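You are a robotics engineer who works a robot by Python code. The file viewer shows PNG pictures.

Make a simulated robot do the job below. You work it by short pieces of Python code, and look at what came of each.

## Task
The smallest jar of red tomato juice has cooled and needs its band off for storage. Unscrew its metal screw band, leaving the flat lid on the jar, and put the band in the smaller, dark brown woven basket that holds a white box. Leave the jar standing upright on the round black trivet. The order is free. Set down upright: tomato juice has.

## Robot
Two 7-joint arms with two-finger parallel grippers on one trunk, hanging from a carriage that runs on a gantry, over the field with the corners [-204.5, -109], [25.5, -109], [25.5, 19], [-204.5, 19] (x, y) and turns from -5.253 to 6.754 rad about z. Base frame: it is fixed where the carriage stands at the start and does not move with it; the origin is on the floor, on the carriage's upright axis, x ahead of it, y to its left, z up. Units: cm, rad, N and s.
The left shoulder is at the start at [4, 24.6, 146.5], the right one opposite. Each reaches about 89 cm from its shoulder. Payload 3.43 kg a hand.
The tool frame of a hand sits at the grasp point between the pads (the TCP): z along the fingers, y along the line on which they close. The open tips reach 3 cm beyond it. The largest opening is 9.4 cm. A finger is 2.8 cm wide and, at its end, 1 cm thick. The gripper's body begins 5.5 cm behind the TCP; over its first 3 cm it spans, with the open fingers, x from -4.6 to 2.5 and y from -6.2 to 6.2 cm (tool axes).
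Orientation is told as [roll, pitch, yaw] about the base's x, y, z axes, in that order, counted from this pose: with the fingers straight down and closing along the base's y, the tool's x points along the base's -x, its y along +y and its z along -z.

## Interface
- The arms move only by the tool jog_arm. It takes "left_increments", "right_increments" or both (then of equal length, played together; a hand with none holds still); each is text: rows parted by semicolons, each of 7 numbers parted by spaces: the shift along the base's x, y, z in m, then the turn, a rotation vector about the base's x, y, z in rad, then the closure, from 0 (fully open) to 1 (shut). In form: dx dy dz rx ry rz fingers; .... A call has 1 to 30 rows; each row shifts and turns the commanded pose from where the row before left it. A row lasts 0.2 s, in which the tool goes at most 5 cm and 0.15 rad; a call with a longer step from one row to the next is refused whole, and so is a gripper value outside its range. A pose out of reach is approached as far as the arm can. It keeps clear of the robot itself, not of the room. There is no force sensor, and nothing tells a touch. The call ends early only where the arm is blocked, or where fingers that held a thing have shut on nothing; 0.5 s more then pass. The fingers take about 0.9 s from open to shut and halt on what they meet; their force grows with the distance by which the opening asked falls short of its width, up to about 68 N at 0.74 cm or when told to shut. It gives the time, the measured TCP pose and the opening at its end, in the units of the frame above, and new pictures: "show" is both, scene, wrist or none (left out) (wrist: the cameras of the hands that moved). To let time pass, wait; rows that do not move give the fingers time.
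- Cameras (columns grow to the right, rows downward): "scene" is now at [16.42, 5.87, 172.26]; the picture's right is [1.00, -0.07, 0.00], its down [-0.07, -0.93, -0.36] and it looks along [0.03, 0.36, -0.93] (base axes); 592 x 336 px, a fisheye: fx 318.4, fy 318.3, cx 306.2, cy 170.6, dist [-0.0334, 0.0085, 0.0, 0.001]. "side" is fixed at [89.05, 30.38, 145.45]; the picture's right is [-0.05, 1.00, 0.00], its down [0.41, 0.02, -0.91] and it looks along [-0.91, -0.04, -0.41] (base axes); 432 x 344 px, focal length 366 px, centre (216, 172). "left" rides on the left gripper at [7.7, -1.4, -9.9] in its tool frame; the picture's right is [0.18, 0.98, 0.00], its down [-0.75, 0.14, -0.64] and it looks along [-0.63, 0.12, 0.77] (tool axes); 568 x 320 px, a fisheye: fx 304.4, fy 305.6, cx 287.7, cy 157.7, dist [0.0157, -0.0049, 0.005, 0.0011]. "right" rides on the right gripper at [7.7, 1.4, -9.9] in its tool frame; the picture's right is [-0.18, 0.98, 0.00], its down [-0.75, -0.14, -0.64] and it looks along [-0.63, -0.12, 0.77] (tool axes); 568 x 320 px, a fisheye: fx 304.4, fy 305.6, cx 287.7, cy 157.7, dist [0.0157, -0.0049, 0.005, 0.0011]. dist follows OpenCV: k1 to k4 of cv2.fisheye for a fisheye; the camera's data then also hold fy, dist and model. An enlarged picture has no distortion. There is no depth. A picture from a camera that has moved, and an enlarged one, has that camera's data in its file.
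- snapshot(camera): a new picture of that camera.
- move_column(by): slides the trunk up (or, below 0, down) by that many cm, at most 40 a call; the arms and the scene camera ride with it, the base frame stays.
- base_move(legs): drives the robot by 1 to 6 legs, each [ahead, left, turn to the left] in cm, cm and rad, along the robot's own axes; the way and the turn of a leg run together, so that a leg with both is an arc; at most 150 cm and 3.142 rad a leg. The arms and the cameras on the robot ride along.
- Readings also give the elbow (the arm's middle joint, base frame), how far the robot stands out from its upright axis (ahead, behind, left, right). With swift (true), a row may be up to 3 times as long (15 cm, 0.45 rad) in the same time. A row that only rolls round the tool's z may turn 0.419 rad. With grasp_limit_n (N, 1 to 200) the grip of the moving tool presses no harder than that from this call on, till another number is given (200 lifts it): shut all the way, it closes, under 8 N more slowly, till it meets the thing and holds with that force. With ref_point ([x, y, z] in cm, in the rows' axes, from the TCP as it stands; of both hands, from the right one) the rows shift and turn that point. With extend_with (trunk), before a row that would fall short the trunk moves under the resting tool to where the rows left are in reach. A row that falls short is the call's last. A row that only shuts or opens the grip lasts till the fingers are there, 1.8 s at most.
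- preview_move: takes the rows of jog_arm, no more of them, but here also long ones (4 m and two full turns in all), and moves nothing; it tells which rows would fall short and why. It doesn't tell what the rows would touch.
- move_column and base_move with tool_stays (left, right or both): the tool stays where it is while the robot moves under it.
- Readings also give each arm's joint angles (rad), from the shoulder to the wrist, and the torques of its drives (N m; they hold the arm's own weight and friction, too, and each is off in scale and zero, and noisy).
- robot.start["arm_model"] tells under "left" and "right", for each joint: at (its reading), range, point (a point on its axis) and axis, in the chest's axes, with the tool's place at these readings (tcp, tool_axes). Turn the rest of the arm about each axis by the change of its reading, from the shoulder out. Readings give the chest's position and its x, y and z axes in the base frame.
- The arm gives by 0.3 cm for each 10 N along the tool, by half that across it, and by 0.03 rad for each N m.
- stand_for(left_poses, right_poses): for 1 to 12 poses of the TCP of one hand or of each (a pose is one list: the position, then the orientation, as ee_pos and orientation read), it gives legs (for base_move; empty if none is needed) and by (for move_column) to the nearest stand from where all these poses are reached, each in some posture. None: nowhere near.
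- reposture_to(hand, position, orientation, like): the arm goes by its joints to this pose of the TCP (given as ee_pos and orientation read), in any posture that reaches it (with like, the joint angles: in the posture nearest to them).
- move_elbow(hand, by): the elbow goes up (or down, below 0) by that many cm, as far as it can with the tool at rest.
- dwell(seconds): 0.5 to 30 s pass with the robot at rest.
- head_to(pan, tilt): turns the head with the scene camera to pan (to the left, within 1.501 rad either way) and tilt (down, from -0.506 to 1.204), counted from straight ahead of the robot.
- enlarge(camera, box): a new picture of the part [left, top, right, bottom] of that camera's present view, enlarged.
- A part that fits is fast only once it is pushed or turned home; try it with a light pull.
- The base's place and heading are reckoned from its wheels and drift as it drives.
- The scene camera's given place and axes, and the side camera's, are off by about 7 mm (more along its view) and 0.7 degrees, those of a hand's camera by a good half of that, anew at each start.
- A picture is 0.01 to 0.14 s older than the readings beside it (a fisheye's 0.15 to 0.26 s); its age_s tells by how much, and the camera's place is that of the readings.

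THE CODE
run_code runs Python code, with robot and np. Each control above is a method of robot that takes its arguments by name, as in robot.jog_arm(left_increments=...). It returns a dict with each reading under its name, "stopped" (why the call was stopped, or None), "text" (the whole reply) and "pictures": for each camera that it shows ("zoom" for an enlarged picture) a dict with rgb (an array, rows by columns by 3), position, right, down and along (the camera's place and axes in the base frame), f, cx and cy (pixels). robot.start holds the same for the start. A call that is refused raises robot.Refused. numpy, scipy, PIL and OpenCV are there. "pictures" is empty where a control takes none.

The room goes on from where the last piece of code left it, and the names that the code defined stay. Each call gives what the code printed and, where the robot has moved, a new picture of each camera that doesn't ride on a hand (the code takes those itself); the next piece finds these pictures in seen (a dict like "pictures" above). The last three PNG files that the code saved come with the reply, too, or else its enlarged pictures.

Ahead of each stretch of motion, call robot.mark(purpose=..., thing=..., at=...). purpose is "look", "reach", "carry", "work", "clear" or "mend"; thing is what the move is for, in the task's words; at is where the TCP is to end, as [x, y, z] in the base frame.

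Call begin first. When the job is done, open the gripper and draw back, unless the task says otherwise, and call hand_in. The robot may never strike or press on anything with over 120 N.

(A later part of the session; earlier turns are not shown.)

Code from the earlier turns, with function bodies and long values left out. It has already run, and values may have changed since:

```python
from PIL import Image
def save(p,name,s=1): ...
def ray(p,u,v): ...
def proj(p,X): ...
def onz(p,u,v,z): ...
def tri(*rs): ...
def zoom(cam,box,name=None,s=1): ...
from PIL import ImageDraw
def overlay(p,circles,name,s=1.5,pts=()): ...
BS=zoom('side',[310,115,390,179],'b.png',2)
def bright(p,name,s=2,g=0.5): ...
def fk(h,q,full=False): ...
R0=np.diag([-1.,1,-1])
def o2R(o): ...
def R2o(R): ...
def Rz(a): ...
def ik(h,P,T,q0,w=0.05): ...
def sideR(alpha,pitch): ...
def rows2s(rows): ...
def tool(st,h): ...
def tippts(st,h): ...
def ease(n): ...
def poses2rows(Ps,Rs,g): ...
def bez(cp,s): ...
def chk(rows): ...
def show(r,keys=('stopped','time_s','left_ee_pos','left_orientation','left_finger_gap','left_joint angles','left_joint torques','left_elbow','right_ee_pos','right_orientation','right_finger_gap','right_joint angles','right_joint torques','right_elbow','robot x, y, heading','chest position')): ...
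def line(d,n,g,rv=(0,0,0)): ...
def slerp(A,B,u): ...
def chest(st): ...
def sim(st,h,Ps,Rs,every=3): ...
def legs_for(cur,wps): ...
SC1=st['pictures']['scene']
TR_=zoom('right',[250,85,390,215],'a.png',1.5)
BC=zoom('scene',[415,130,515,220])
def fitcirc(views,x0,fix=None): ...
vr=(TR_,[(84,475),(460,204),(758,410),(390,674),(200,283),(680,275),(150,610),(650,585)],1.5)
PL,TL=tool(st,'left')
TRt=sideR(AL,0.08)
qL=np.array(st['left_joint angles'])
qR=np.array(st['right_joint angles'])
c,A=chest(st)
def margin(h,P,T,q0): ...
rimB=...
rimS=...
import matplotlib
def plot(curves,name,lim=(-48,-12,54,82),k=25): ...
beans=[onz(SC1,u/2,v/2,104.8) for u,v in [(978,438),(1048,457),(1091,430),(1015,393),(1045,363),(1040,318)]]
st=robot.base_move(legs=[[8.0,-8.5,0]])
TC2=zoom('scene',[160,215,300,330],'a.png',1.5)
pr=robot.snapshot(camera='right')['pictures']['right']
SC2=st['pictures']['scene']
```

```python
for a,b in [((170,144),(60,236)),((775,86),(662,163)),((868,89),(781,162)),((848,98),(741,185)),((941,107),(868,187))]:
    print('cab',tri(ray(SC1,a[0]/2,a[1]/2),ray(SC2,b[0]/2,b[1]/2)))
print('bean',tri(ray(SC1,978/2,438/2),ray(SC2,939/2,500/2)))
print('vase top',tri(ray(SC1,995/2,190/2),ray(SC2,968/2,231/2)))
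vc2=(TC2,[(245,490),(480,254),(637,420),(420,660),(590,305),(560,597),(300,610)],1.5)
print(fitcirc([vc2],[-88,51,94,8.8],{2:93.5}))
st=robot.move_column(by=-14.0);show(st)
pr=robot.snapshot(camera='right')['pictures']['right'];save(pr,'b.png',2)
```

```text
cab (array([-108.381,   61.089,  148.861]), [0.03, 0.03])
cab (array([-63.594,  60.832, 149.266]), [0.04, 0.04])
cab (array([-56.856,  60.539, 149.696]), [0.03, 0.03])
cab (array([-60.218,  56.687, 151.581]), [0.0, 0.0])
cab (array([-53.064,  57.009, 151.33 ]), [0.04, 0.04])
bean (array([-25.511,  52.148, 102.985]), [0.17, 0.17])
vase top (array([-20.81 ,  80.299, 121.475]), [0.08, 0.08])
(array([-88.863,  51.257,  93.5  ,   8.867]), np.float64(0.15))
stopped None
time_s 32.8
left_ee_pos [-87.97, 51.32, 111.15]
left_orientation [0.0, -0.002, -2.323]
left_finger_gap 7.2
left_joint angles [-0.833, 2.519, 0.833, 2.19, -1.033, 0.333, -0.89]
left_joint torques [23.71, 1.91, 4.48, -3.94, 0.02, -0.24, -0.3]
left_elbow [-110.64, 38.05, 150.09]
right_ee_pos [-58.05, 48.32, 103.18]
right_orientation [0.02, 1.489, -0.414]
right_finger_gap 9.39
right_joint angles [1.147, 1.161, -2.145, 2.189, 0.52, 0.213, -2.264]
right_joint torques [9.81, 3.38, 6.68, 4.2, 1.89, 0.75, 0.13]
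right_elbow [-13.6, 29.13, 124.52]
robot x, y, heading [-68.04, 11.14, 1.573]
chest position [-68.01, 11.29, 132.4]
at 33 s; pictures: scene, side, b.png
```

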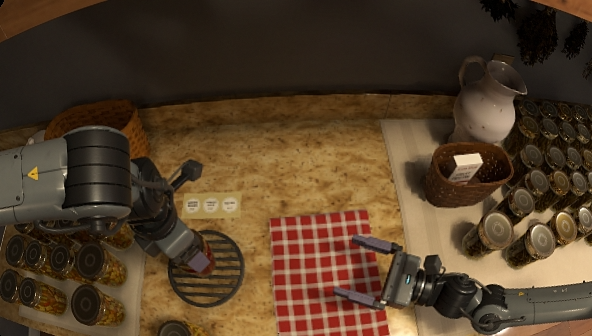

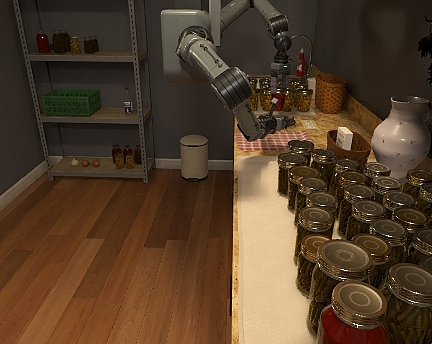

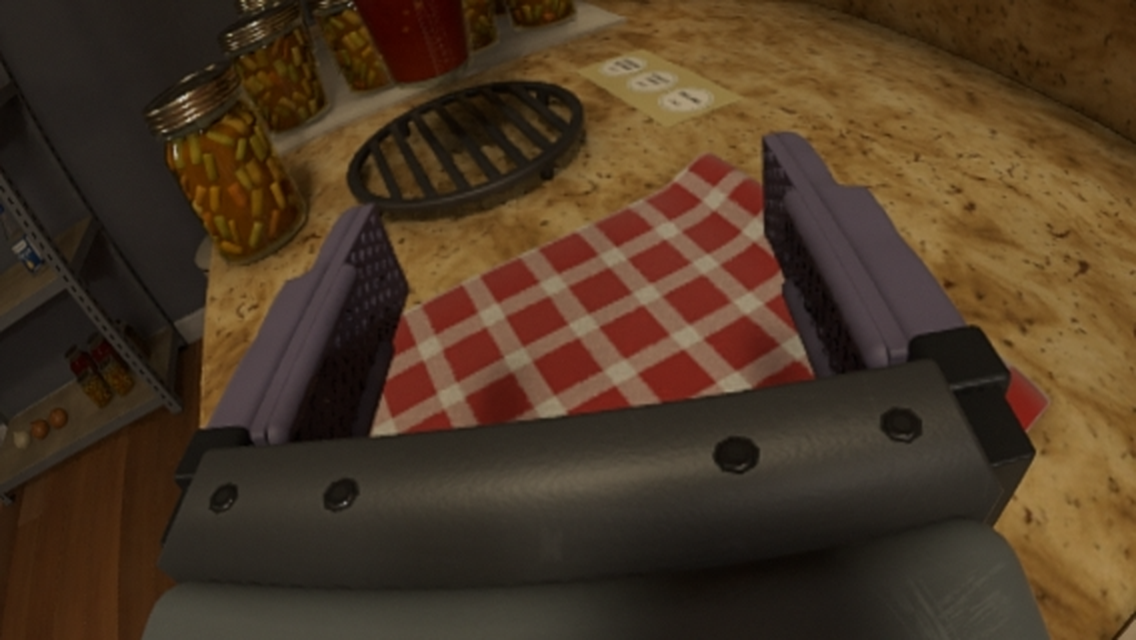

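```python
TR2=zoom('right',[160,0,310,120])
PL,TL=tool(st,'left');PR,TR=tool(st,'right')
overlay(TR2,[(-88.95,51.4,93.5,8.84),(PL[0],PL[1],PL[2]-12.1,2.85)],'a.png',1.5)
SC3=seen['scene'];BC3=zoom('scene',[415,125,525,220]);bright(BC3,'b.png',1.5,0.65)
J=np.array([-88.95,51.35])
n=15; s=ease(n)
tl=np.r_[J,106.9]
roll=1.98
yaw0=st['left_orientation'][2]
TLt=Rz(yaw0-roll)@R0
PsL=[bez([PL,tl+[0,0,2],tl],u) for u in s]; RsL=[slerp(TL,TLt,u) for u in s]
AL=np.radians(155);TRt=sideR(AL,0.08)
GR=np.r_[J,99.9]-0.7*TRt[:,2]
pre=GR-9*TRt[:,2]
PsR=[bez([PR,pre-7*TRt[:,2],pre],u) for u in s]; RsR=[slerp(TR,TRt,u) for u in s]
rl_=poses2rows(PsL,RsL,1);rr_=poses2rows(PsR,RsR,0);chk(rl_);chk(rr_)
sim(st,'left',PsL,RsL,5);sim(st,'right',PsR+[GR],RsR+[TRt],5)
ex_l=[[0,0,-.01,0,0,0,1],[0,0,0,0,0,0,1]]+[[0,0,0.001,0,0,1.42,1]]*4
ex_r=[[0]*7,np.r_[(GR-pre)/100,0,0,0,0]]+[[0]*7]*4
print(robot.preview_move(left_increments=rows2s(rl_+ex_l),right_increments=rows2s(rr_+ex_r))['text'])
```

```text
right (568, 568, 3) 994.8
scene (592, 592, 3) 1207.9
rows 15 max step cm 0.35000000000000003 rad 0.148
rows 15 max step cm 2.25 rad 0.0
left 0 [-87.97  51.32 111.15] [-0.832  2.517  0.833  2.191 -1.033  0.332 -0.889] 0.0 [-110.614   37.931  150.268]
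left 5 [-88.488  51.336 109.764] [-0.823  2.536  0.765  2.194 -0.972  0.306 -1.512] 0.0 [-110.19    38.069  150.513]
left 10 [-88.854  51.347 108.178] [-0.822  2.566  0.695  2.193 -0.902  0.278 -2.249] 0.0 [-109.462   38.442  150.728]
left 15 [-88.95  51.35 106.9 ] [-0.856  2.566  0.69   2.187 -0.894  0.246 -2.875] 0.0 [-109.474   39.053  149.915]
right 0 [-58.05  48.32 103.18] [ 1.146  1.158 -2.144  2.189  0.521  0.208 -2.264] 0.0 [-13.446  29.293 124.266]
right 5 [-67.03   46.492 102.097] [ 1.041  0.898 -2.104  2.182  0.607 -0.021 -2.355] 0.0 [-18.621  34.641 119.302]
right 10 [-75.29   46.098 101.162] [ 0.968  0.645 -2.04   2.084  0.641 -0.183 -2.384] 0.0 [-25.301  38.271 114.944]
right 15 [-80.187  47.264 100.675] [ 0.951  0.499 -1.992  1.974  0.622 -0.242 -2.35 ] 0.0 [-29.727  39.953 113.287]
right 16 [-88.318  51.055  99.956] [ 0.946  0.267 -1.907  1.717  0.537 -0.265 -2.241] 0.0 [-37.376  41.895 111.989]
every row is in reach
at 33 s; pictures: scene, side, a.png, b.png
```

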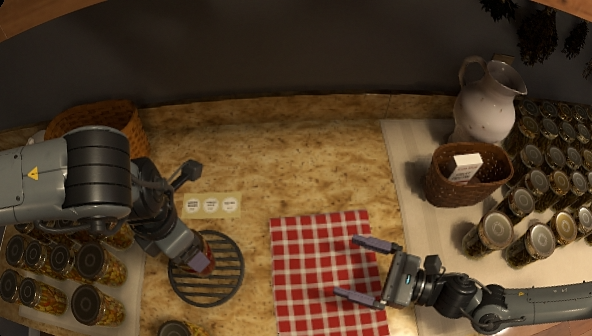

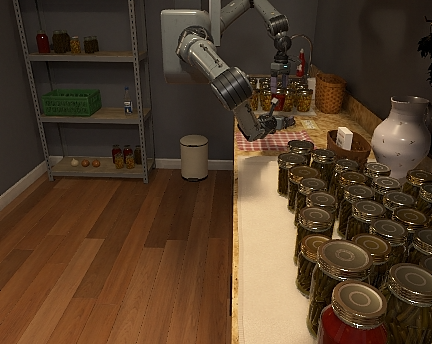

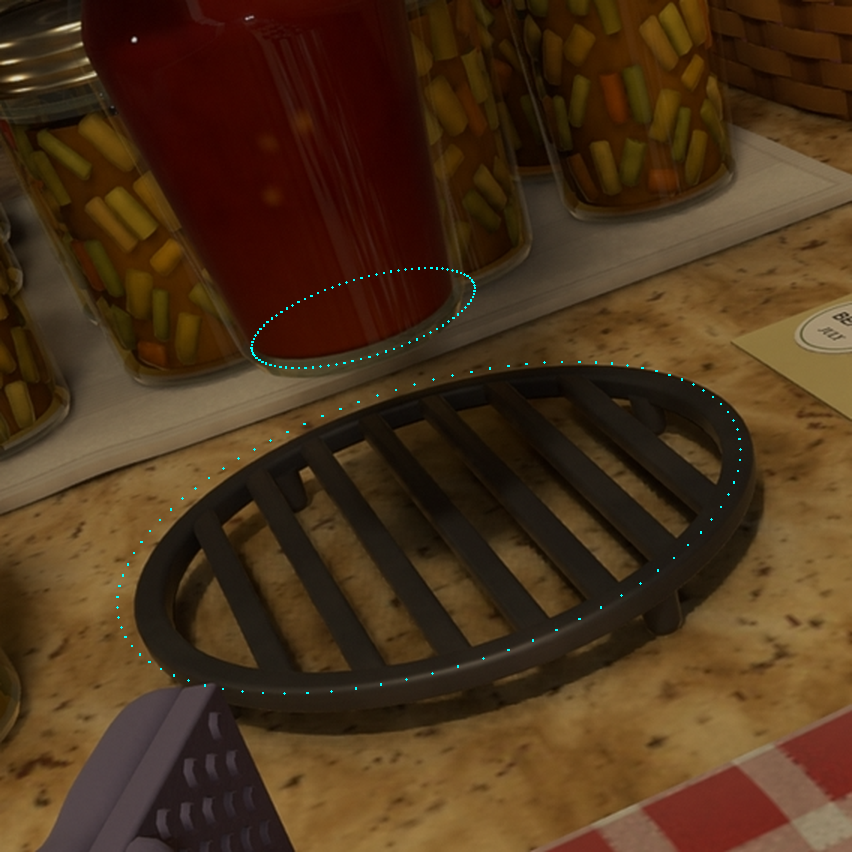

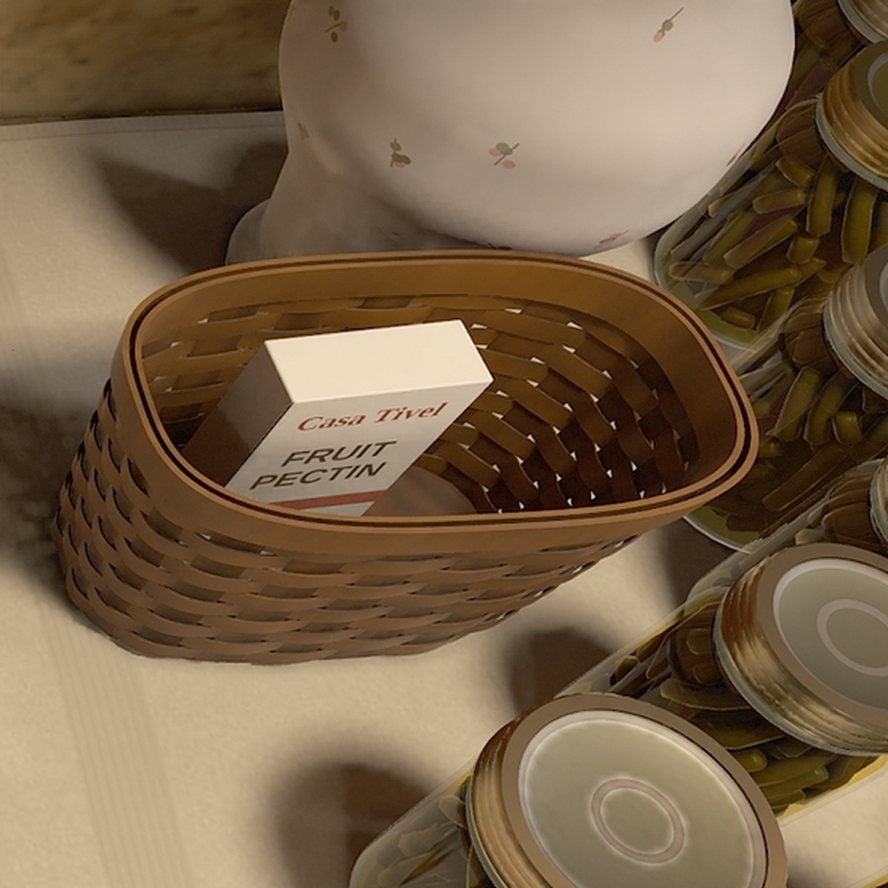

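```python
J=np.array([-88.85,51.55]);tl=np.r_[J,106.8]
PsL=[bez([PL,tl+[0,0,2],tl],u) for u in s]
GR=np.r_[J,99.8]-0.7*TRt[:,2];pre=GR-9*TRt[:,2]
PsR=[bez([PR,pre-7*TRt[:,2],pre],u) for u in s]
rl_=poses2rows(PsL,RsL,1);rr_=poses2rows(PsR,RsR,0)
st=robot.jog_arm(left_increments=rows2s(rl_),right_increments=rows2s(rr_),show='wrist');show(st)
print(tl,pre)
pr=st['pictures']['right'];save(pr,'a.png',2);save(st['pictures']['left'],'b.png',1.5)
TR3=zoom('right',[160,0,400,220]);bright(TR3,'c.png',1.5,0.65)
```

```text
stopped None
time_s 36.2
left_ee_pos [-88.85, 51.57, 106.73]
left_orientation [0.001, 0.001, 1.979]
left_finger_gap 7.2
left_joint angles [-0.897, 2.539, 0.737, 2.178, -0.942, 0.229, -2.89]
left_joint torques [25.04, 1.25, 4.65, -2.9, 0.01, -0.14, -0.3]
left_elbow [-110.2, 39.28, 148.96]
right_ee_pos [-79.91, 47.42, 100.59]
right_orientation [0.009, 1.488, -0.421]
right_finger_gap 9.39
right_joint angles [0.958, 0.503, -1.998, 1.969, 0.62, -0.232, -2.342]
right_joint torques [13.38, -0.07, 8.0, 5.44, 1.62, 0.65, 0.15]
right_elbow [-29.32, 39.88, 113.23]
robot x, y, heading [-68.04, 11.14, 1.573]
chest position [-68.0, 11.27, 132.42]
[-88.85  51.55 106.8 ] [-80.087  47.464 100.575]
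right (568, 568, 3) 620.8
at 36 s; pictures: scene, side, a.png, b.png, c.png
```

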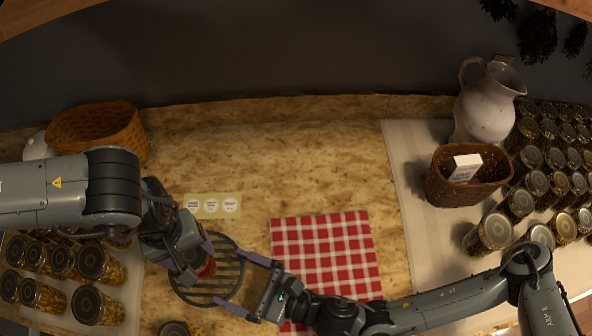

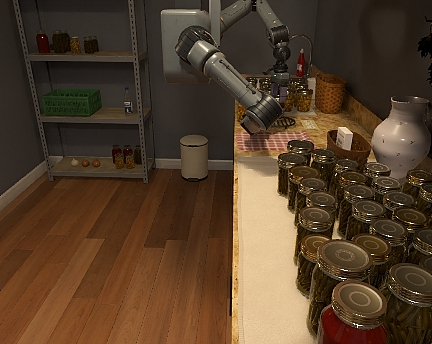

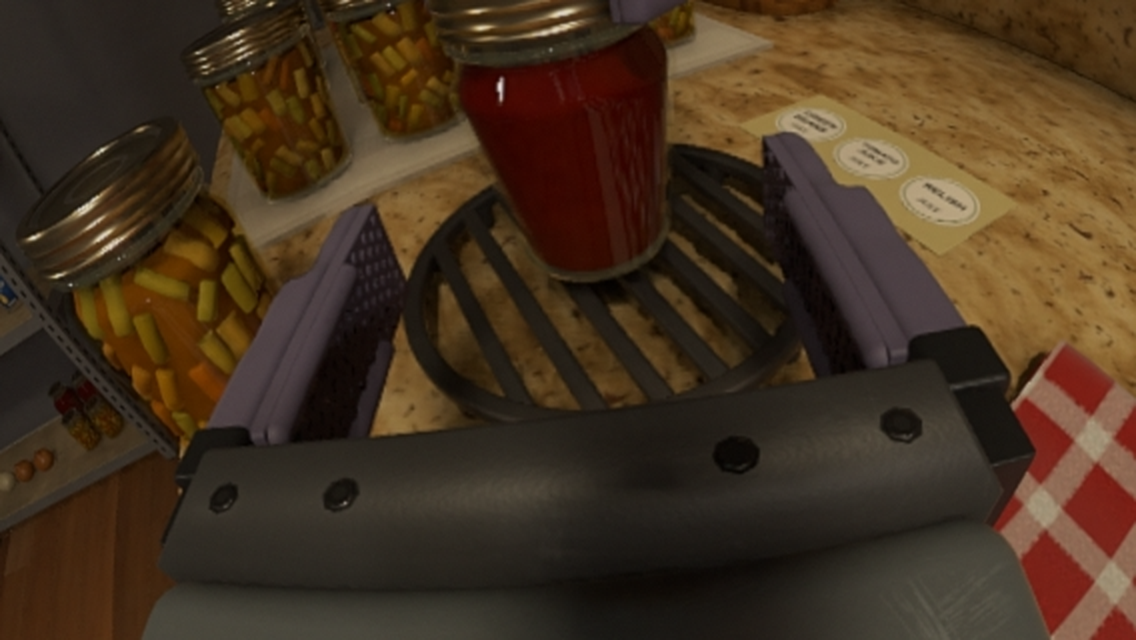

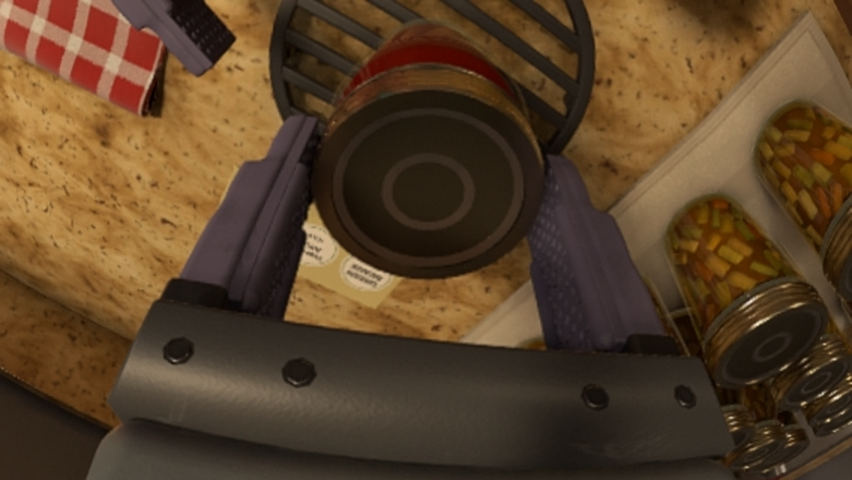

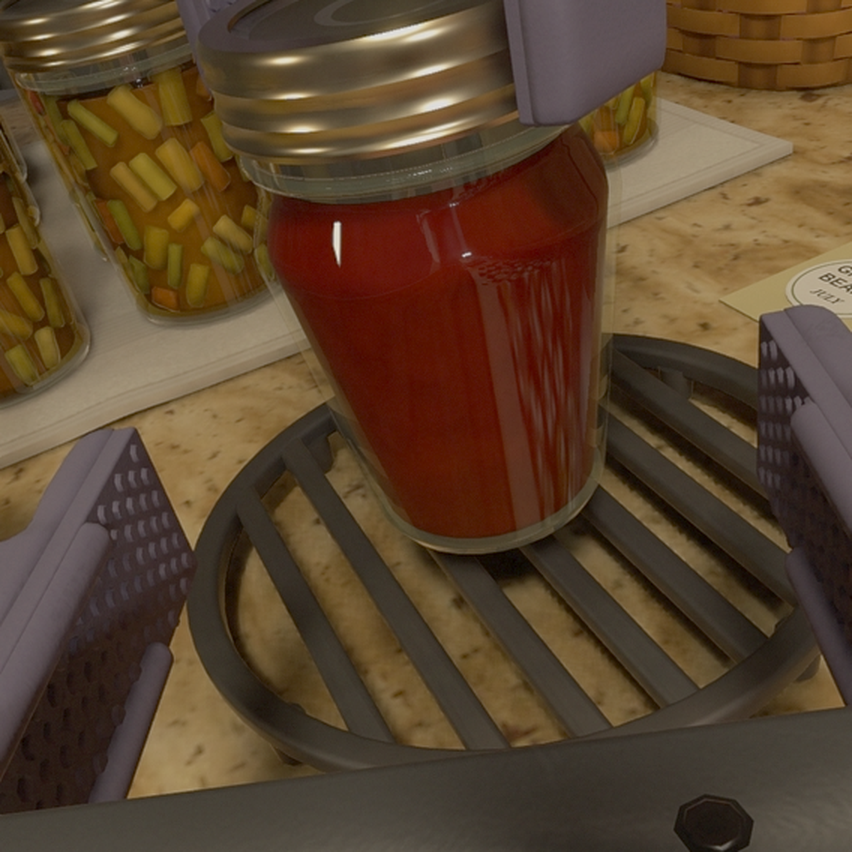

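```python
PL,TL=tool(st,'left');PR,TR=tool(st,'right')
v3=(TR3,[(188,600),(235,475),(325,403),(640,335),(740,357),(230,712),(320,765),(800,660),(720,712)],1.5)
v2=(TR2,[(135,600),(755,460),(570,365),(300,708),(250,468),(620,603),(400,398),(460,675)],1.5)
print(fitcirc([v3],[-88,51,94,8.8],{3:8.84}),fitcirc([v2],[-88,51,94,8.8],{3:8.84}),fitcirc([v2,v3,vr],[-88,51,94,8.8]))
print('label',tri(ray(TR3,720/1.5,300/1.5),ray(TR_,639/1.5,154/1.5),ray(TR2,731/1.5,342/1.5)))
b=dict(TR3);b['rgb']=(255*(TR3['rgb']/255.)**.65).astype(np.uint8)
overlay(b,[(PL[0],PL[1],PL[2]+h,r) for h,r in [(-3.0,3.55),(-5.2,3.75),(-11.9,2.85)]]+[(-88.85,51.55,93.5,8.84)],'a.png',1.5,tippts(st,'left')+tippts(st,'right'))
overlay(st['pictures']['left'],[(-88.85,51.55,93.5,8.84)],'b.png',2,tippts(st,'right'))
```

```text
(array([-89.132,  51.695,  93.417,   8.84 ]), np.float64(0.19)) (array([-88.882,  51.71 ,  93.234,   8.84 ]), np.float64(0.36)) (array([-89.596,  51.87 ,  92.926,   9.034]), np.float64(0.39))
label (array([-96.805,  64.288,  91.482]), [0.04, 0.07, 0.09])
at 36 s; pictures: a.png, b.png
```

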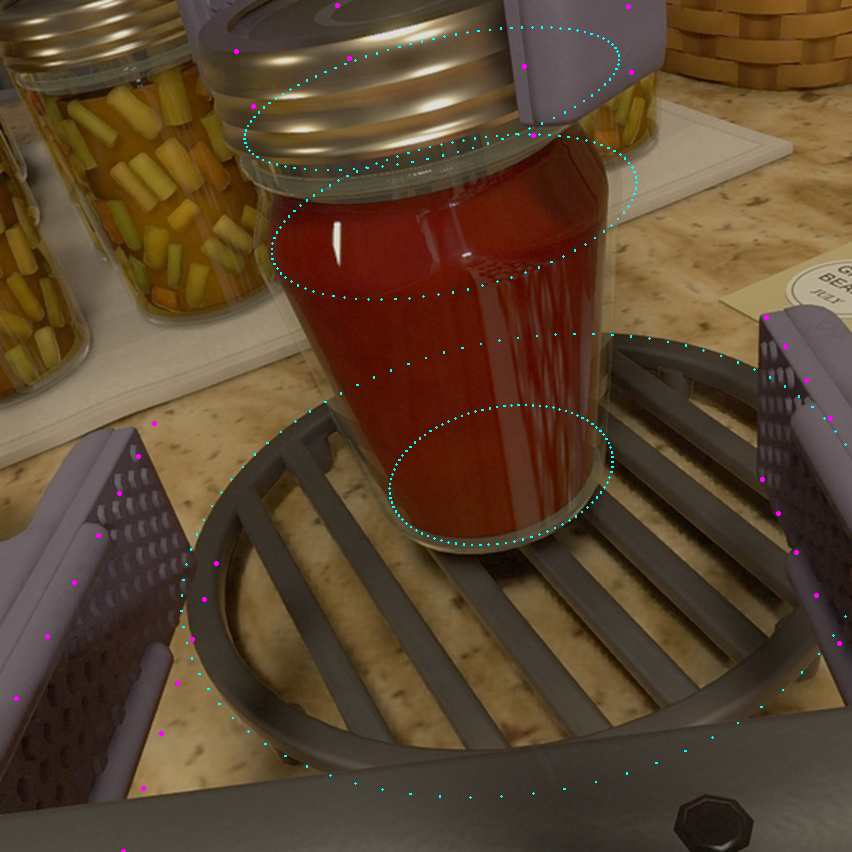

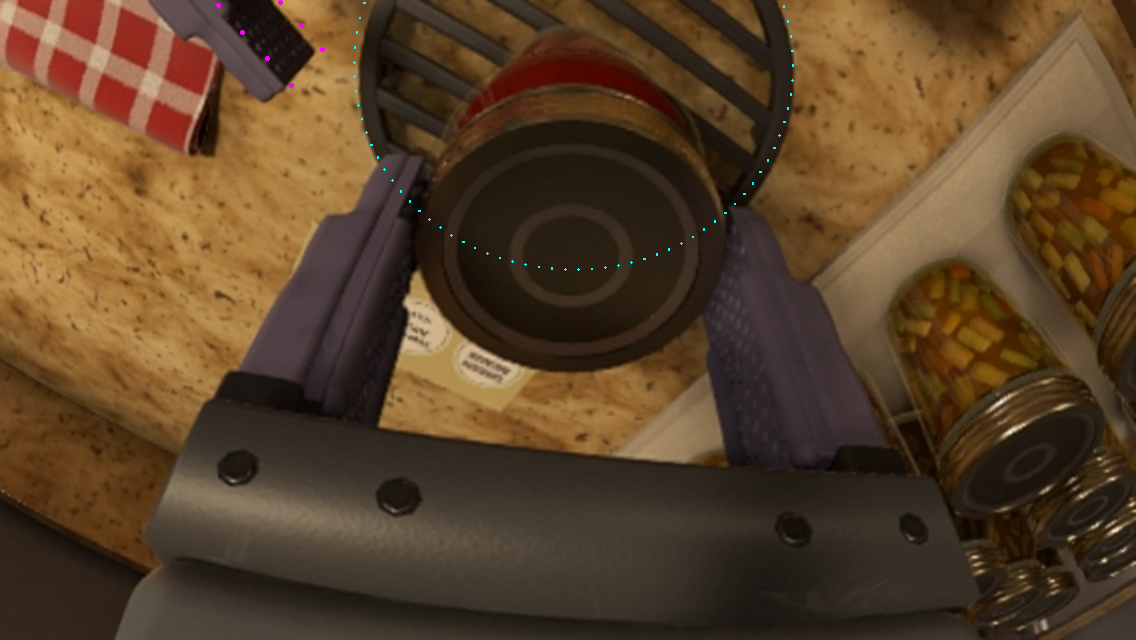

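```python
GR=np.r_[PL[:2],99.7]-0.6*TRt[:,2]
n=6
rl_=line([0,0,-1.12],4,1)+[[0,0,0,0,0,0,1]]*2
rr_=line(GR-(PR+pre)/2,n,0)
st=robot.jog_arm(left_increments=rows2s(rl_),right_increments=rows2s(rr_),show='wrist');show(st)
print(GR)
PL,TL=tool(st,'left');PR,TR=tool(st,'right')
pr=st['pictures']['right'];bright(pr,'a.png',2,.65);save(st['pictures']['left'],'b.png',2)
Q=zoom('scene',[150,205,280,325]);bright(Q,'c.png',1.5,.65)
```

```text
stopped None
time_s 37.7
left_ee_pos [-88.95, 51.48, 105.71]
left_orientation [0.001, 0.001, 1.981]
left_finger_gap 7.2
left_joint angles [-0.92, 2.546, 0.728, 2.171, -0.929, 0.208, -2.889]
left_joint torques [24.91, 1.44, 4.27, -1.99, 0.0, -0.06, -0.27]
left_elbow [-110.12, 39.74, 148.23]
right_ee_pos [-88.42, 51.23, 99.75]
right_orientation [0.008, 1.488, -0.421]
right_finger_gap 9.39
right_joint angles [0.942, 0.265, -1.902, 1.705, 0.525, -0.25, -2.238]
right_joint torques [15.45, -3.52, 9.48, 4.36, 1.73, 0.55, 0.2]
right_elbow [-37.36, 41.88, 112.08]
robot x, y, heading [-68.04, 11.14, 1.573]
chest position [-68.01, 11.29, 132.43]
[-88.308  51.317  99.748]
scene (592, 592, 3) 1147.2
at 38 s; pictures: scene, side, a.png, b.png, c.png
```

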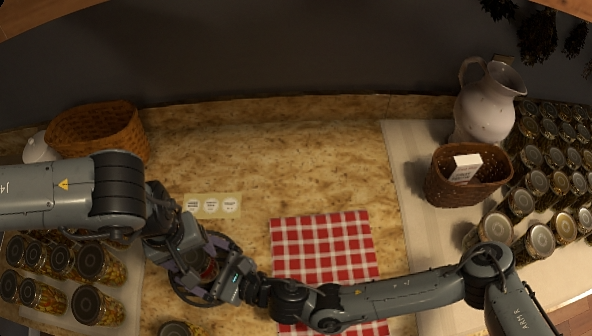

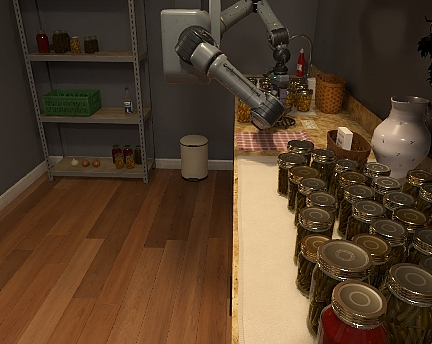

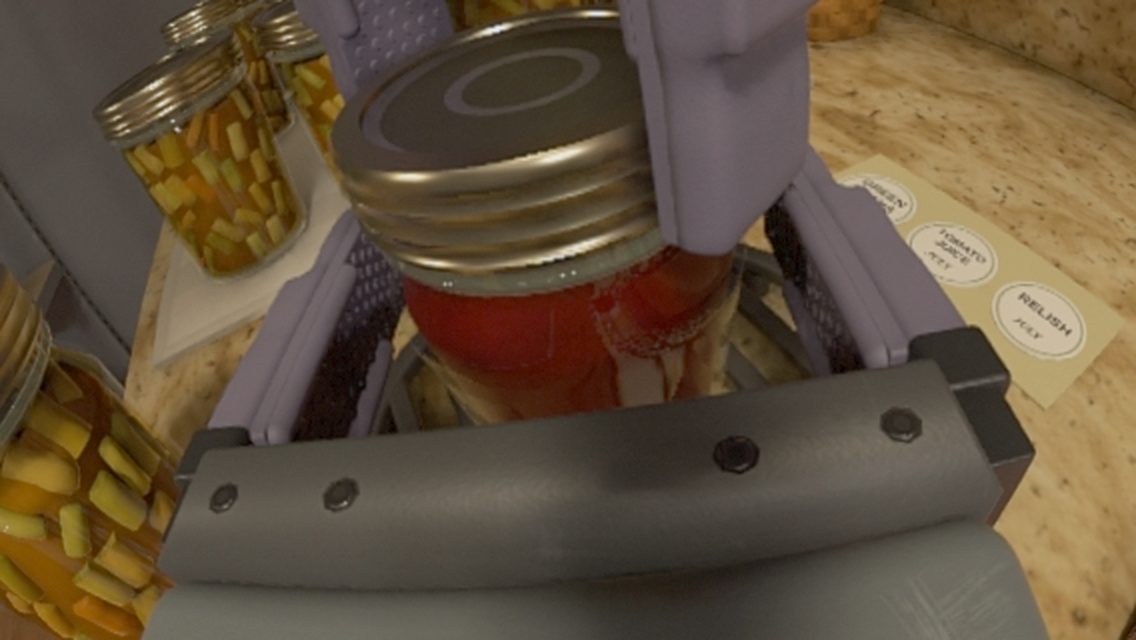

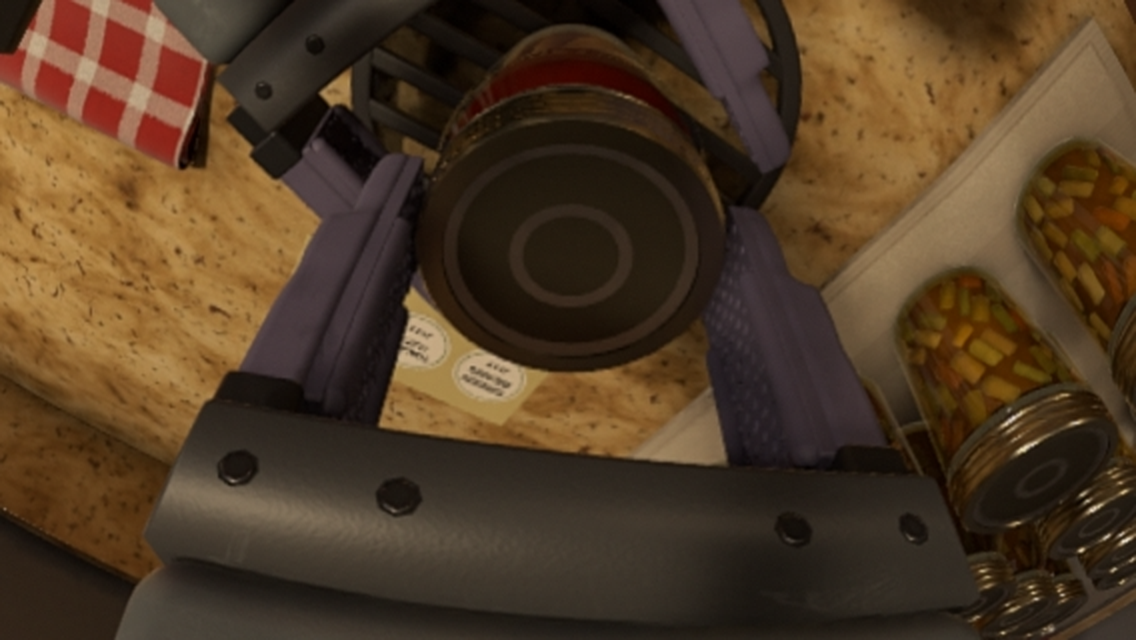

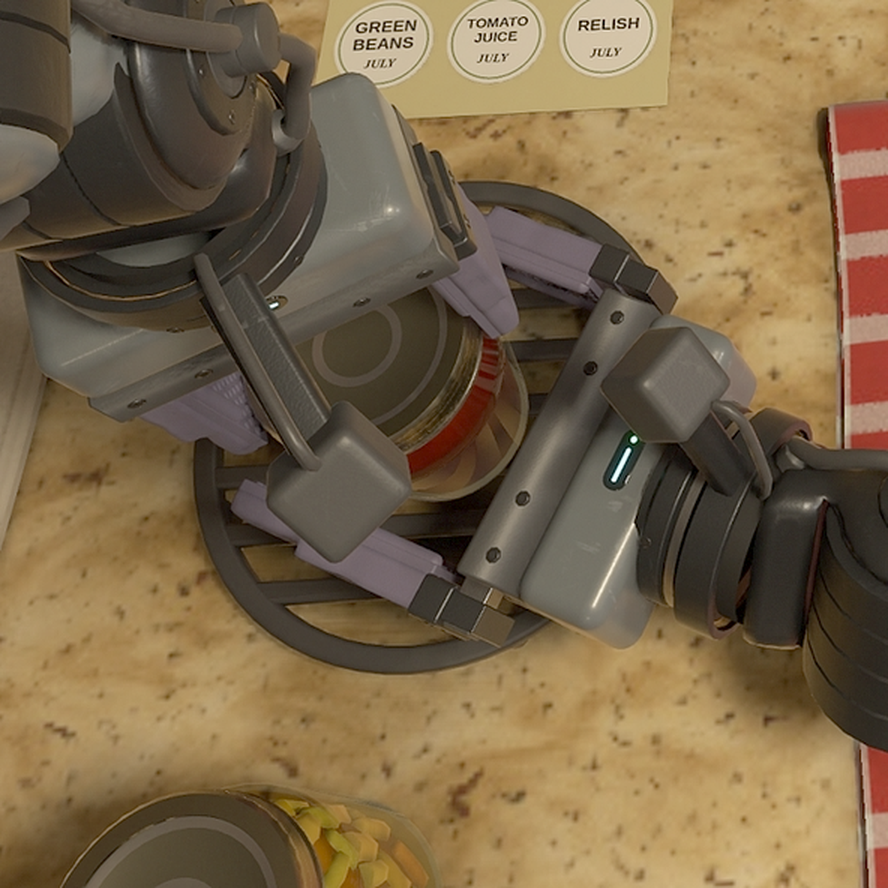

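```python
robot.mark(purpose='work',thing='metal screw band',at=[-88.9,51.5,106.1])
st=robot.jog_arm(left_increments='0 0 0 0 0 0 1',right_increments='0 0 0 0 0 0 1',grasp_limit_n=200,show='wrist');show(st)
U0=st;UR0=zoom('right',[160,0,400,220]);UL0=zoom('left',[200,0,380,190])
PITCH=0.45/(2*np.pi)/100
rows=[[0,0,PITCH*a,0,0,a,1] for a in [0.04,0.07,0.1,0.13,0.145,0.145,0.145,0.145,0.1]]
st=robot.jog_arm(left_increments=rows2s(rows),show='wrist');show(st)
U1=st;UR1=zoom('right',[160,0,400,220]);UL1=zoom('left',[200,0,380,190])
def pair(a,b,name,s=1.2,g=.65): save((255*(np.hstack([a['rgb'],b['rgb']])/255.)**g).astype(np.uint8),name,s)
pair(UR0,UR1,'a.png');pair(UL0,UL1,'b.png')
```

```text
stopped None
time_s 39.1
left_ee_pos [-88.93, 51.47, 105.71]
left_orientation [0.001, 0.001, 1.981]
left_finger_gap 7.16
left_joint angles [-0.92, 2.546, 0.728, 2.171, -0.929, 0.208, -2.889]
left_joint torques [23.54, 1.32, 4.17, -1.63, -0.16, 0.01, -0.23]
left_elbow [-109.77, 39.86, 148.29]
right_ee_pos [-88.42, 51.18, 99.74]
right_orientation [0.008, 1.488, -0.421]
right_finger_gap 7.43
right_joint angles [0.955, 0.262, -1.918, 1.705, 0.538, -0.257, -2.227]
right_joint torques [15.04, -2.88, 9.1, 4.34, 1.8, 0.5, 0.17]
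right_elbow [-37.57, 41.89, 112.2]
robot x, y, heading [-68.04, 11.14, 1.573]
chest position [-68.01, 11.28, 132.4]
right (568, 568, 3) 620.8
left (568, 568, 3) 819.2
stopped None
time_s 41.3
left_ee_pos [-88.99, 51.41, 105.75]
left_orientation [-0.001, 0.001, 2.996]
left_finger_gap 7.16
left_joint angles [-0.979, 2.494, 0.817, 2.168, -1.018, 0.187, -1.895]
left_joint torques [24.9, 1.2, 4.83, -2.72, 0.06, -0.48, -0.16]
left_elbow [-111.2, 40.08, 146.19]
right_ee_pos [-88.41, 51.24, 99.74]
right_orientation [0.022, 1.489, -0.406]
right_finger_gap 7.43
right_joint angles [0.956, 0.262, -1.918, 1.703, 0.538, -0.253, -2.227]
right_joint torques [14.7, -3.91, 8.42, 4.66, 1.47, 0.7, 0.15]
right_elbow [-37.62, 42.23, 112.24]
robot x, y, heading [-68.04, 11.14, 1.573]
chest position [-68.01, 11.28, 132.42]
right (568, 568, 3) 620.8
left (568, 568, 3) 819.2
at 41 s; pictures: scene, side, a.png, b.png
```

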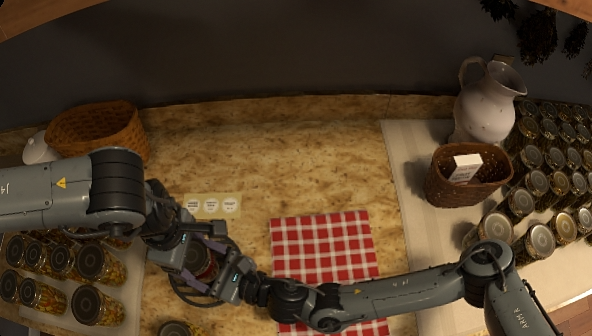

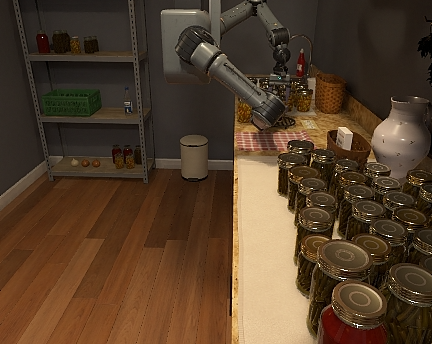

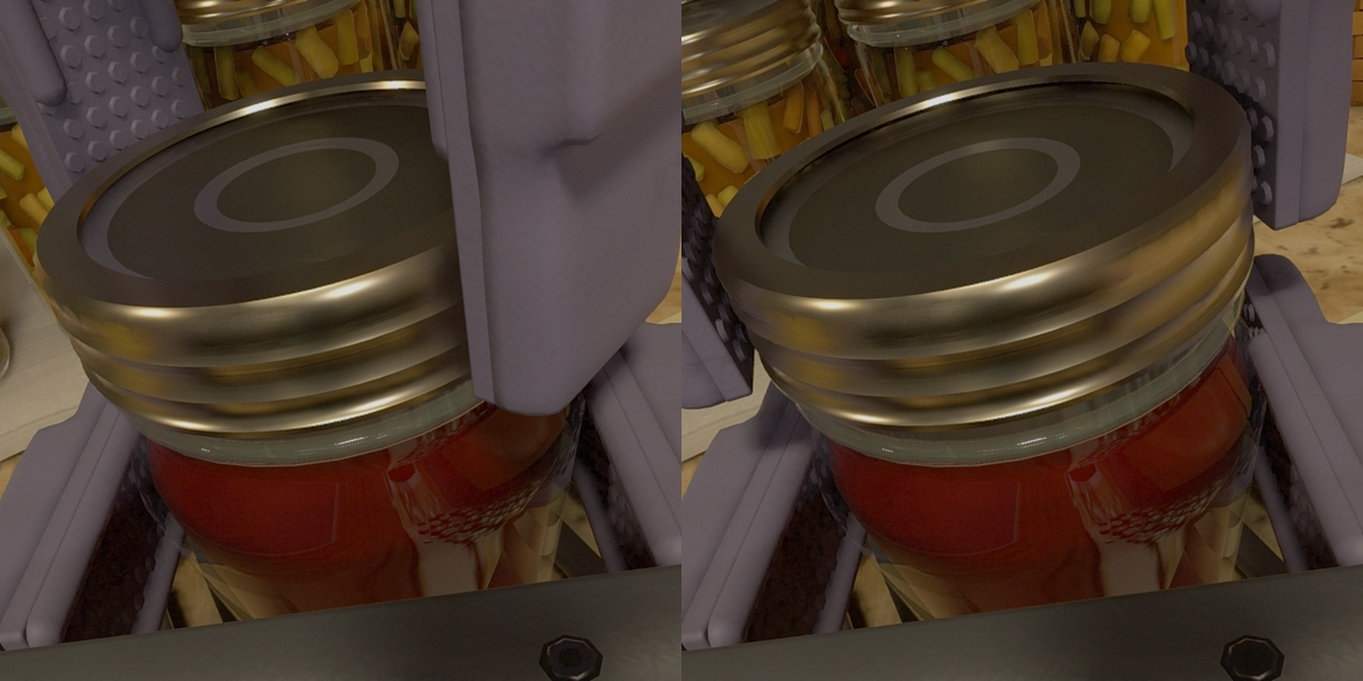

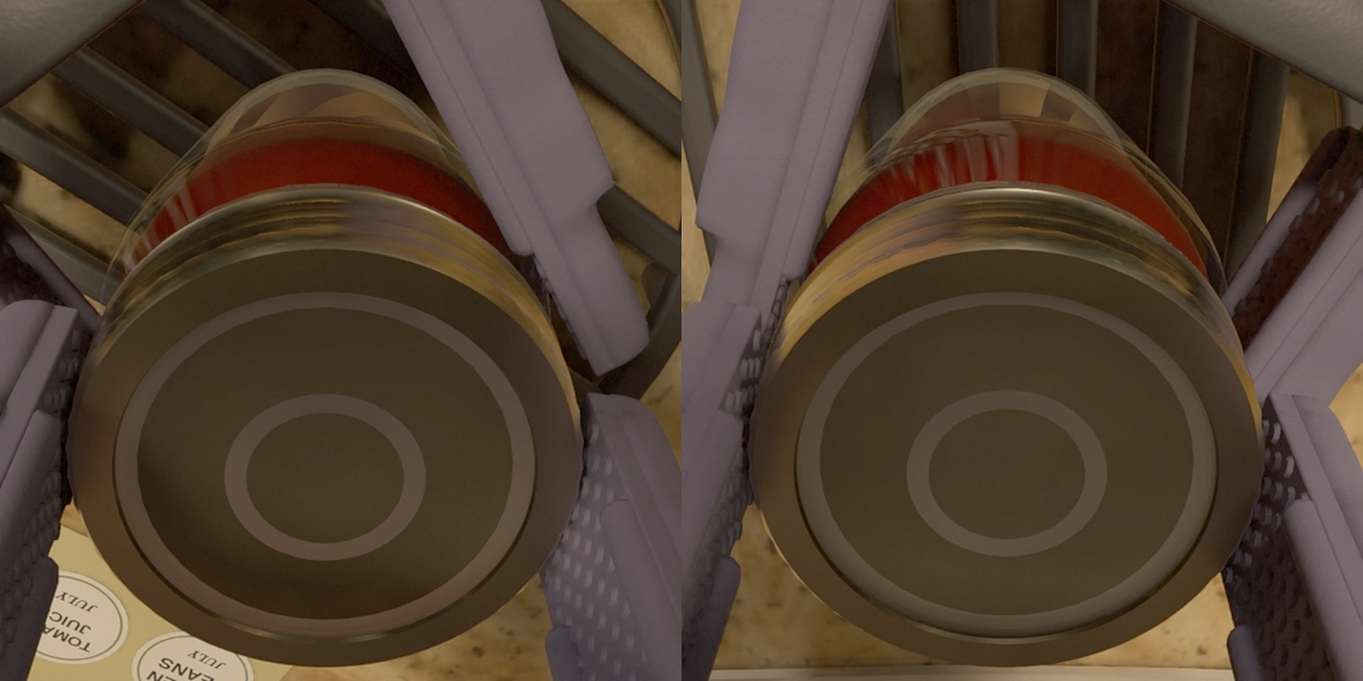

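```python
PITCH=0.66/(2*np.pi)/100
angs=np.diff(ease(20))*4.78
try:
    st=robot.jog_arm(left_increments=rows2s([[0,0,PITCH*a,0,0,a,1] for a in angs]),show='wrist',grasp_limit_n=30)
except robot.Refused as e:
    print('refused',e)
show(st)
U2=st;UR2=zoom('right',[160,0,400,220]);UL2=zoom('left',[200,0,380,190])
pair(UR0,UR2,'a.png');pair(UL0,UL2,'b.png')
```

```text
stopped None
time_s 45.6
left_ee_pos [-88.81, 51.63, 106.39]
left_orientation [0.002, 0.002, 1.497]
left_finger_gap 7.19
left_joint angles [-1.058, 2.438, 0.944, 2.157, -1.133, 0.173, 2.866]
left_joint torques [22.31, 1.53, 4.5, -1.19, -0.07, -0.1, -0.34]
left_elbow [-112.86, 40.04, 144.39]
right_ee_pos [-88.44, 51.24, 99.74]
right_orientation [-0.011, 1.489, -0.441]
right_finger_gap 7.43
right_joint angles [0.955, 0.262, -1.918, 1.702, 0.538, -0.255, -2.225]
right_joint torques [15.41, -2.68, 9.04, 4.5, 1.6, 0.47, 0.13]
right_elbow [-37.62, 42.23, 112.24]
robot x, y, heading [-68.04, 11.14, 1.573]
chest position [-68.02, 11.29, 132.45]
right (568, 568, 3) 620.8
left (568, 568, 3) 819.2
at 46 s; pictures: scene, side, a.png, b.png
```

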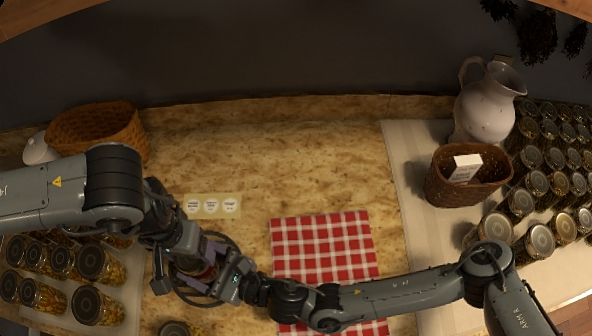

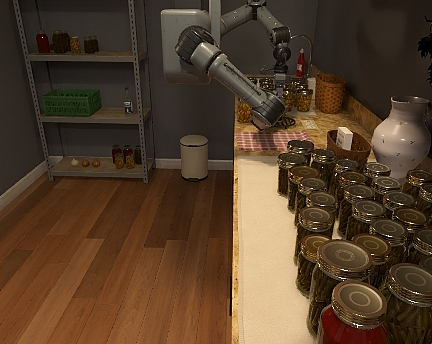

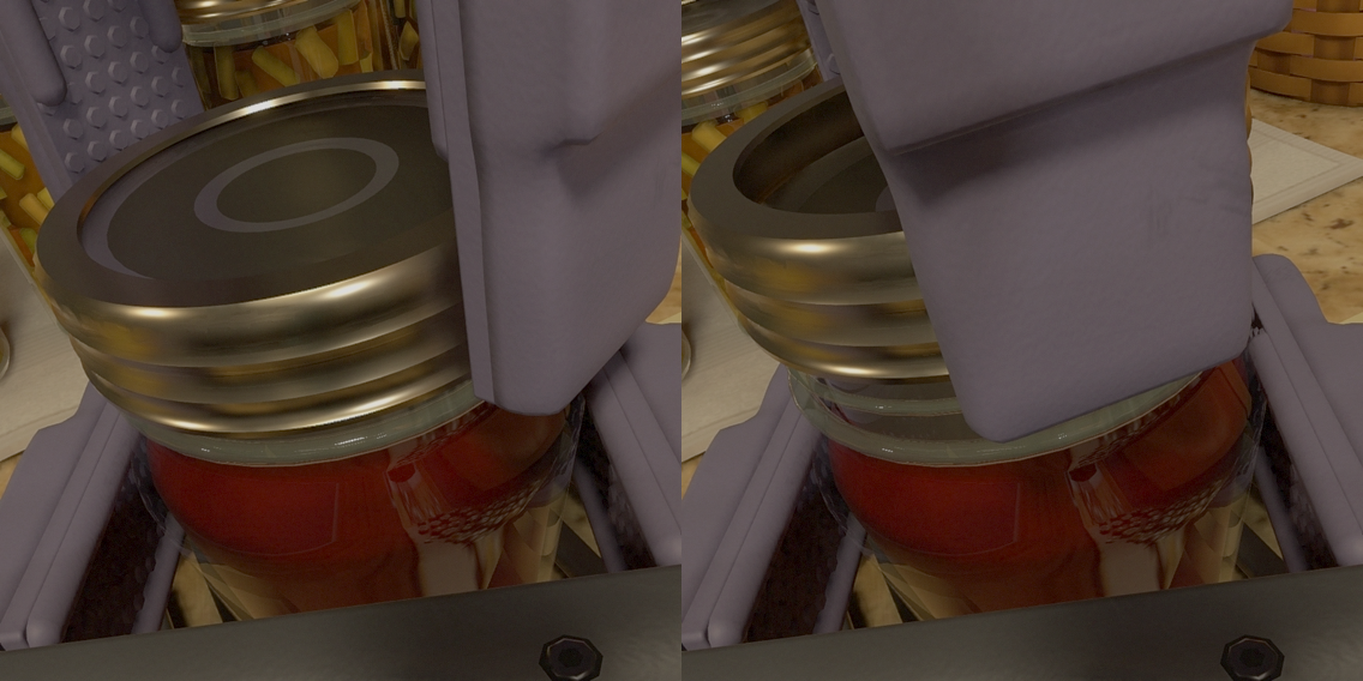

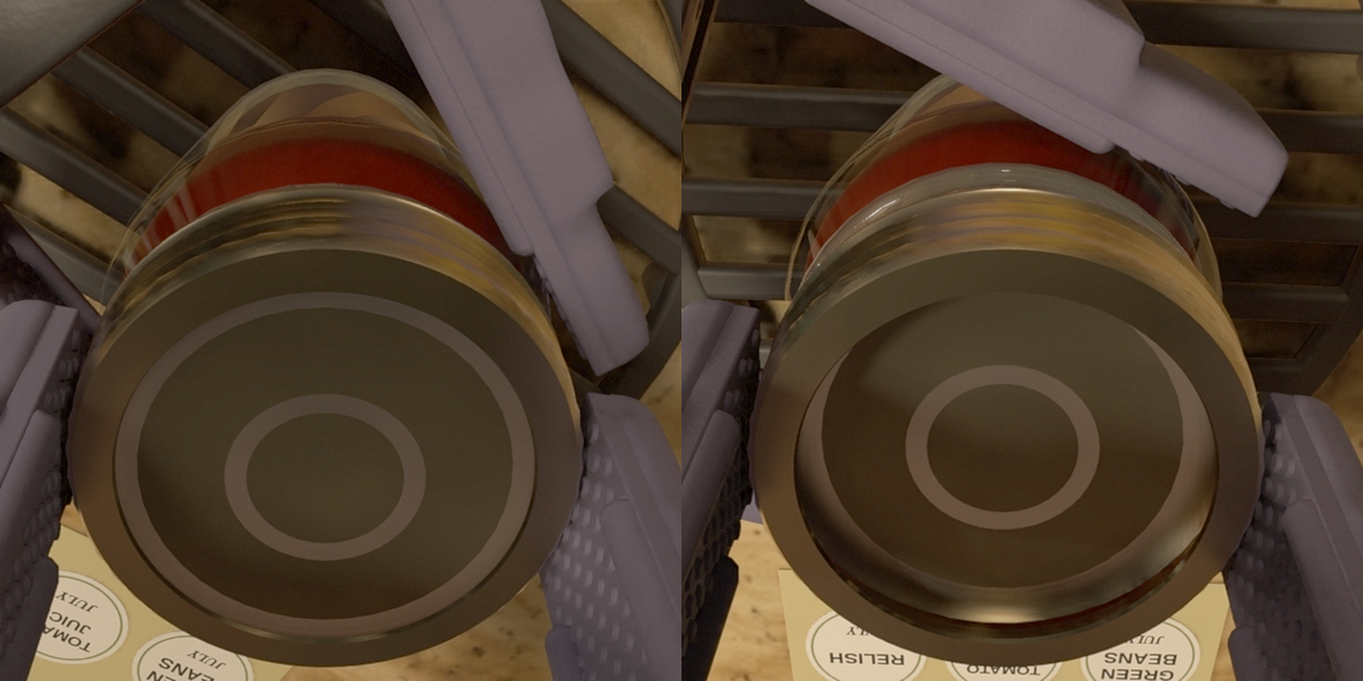

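```python
st=robot.jog_arm(left_increments=rows2s(line([0,0,0.5],3,1)),show='wrist');show(st)
U3=st;UR3=zoom('right',[160,0,400,220]);UL3=zoom('left',[200,0,380,190])
pair(UR2,UR3,'a.png');pair(UL2,UL3,'b.png')
```

```text
stopped None
time_s 46.4
left_ee_pos [-88.89, 51.5, 106.85]
left_orientation [0.003, 0.001, 1.493]
left_finger_gap 7.19
left_joint angles [-1.044, 2.436, 0.948, 2.161, -1.14, 0.185, 2.862]
left_joint torques [23.17, 1.17, 4.94, -1.39, -0.2, -0.1, -0.34]
left_elbow [-112.92, 39.85, 144.58]
right_ee_pos [-88.44, 51.23, 99.74]
right_orientation [-0.006, 1.488, -0.438]
right_finger_gap 7.43
right_joint angles [0.955, 0.262, -1.918, 1.702, 0.538, -0.255, -2.225]
right_joint torques [15.0, -2.85, 9.31, 4.22, 2.17, 0.77, 0.06]
right_elbow [-37.62, 42.23, 112.24]
robot x, y, heading [-68.04, 11.14, 1.573]
chest position [-68.02, 11.24, 132.54]
right (568, 568, 3) 620.8
left (568, 568, 3) 819.2
at 46 s; pictures: scene, side, a.png, b.png
```

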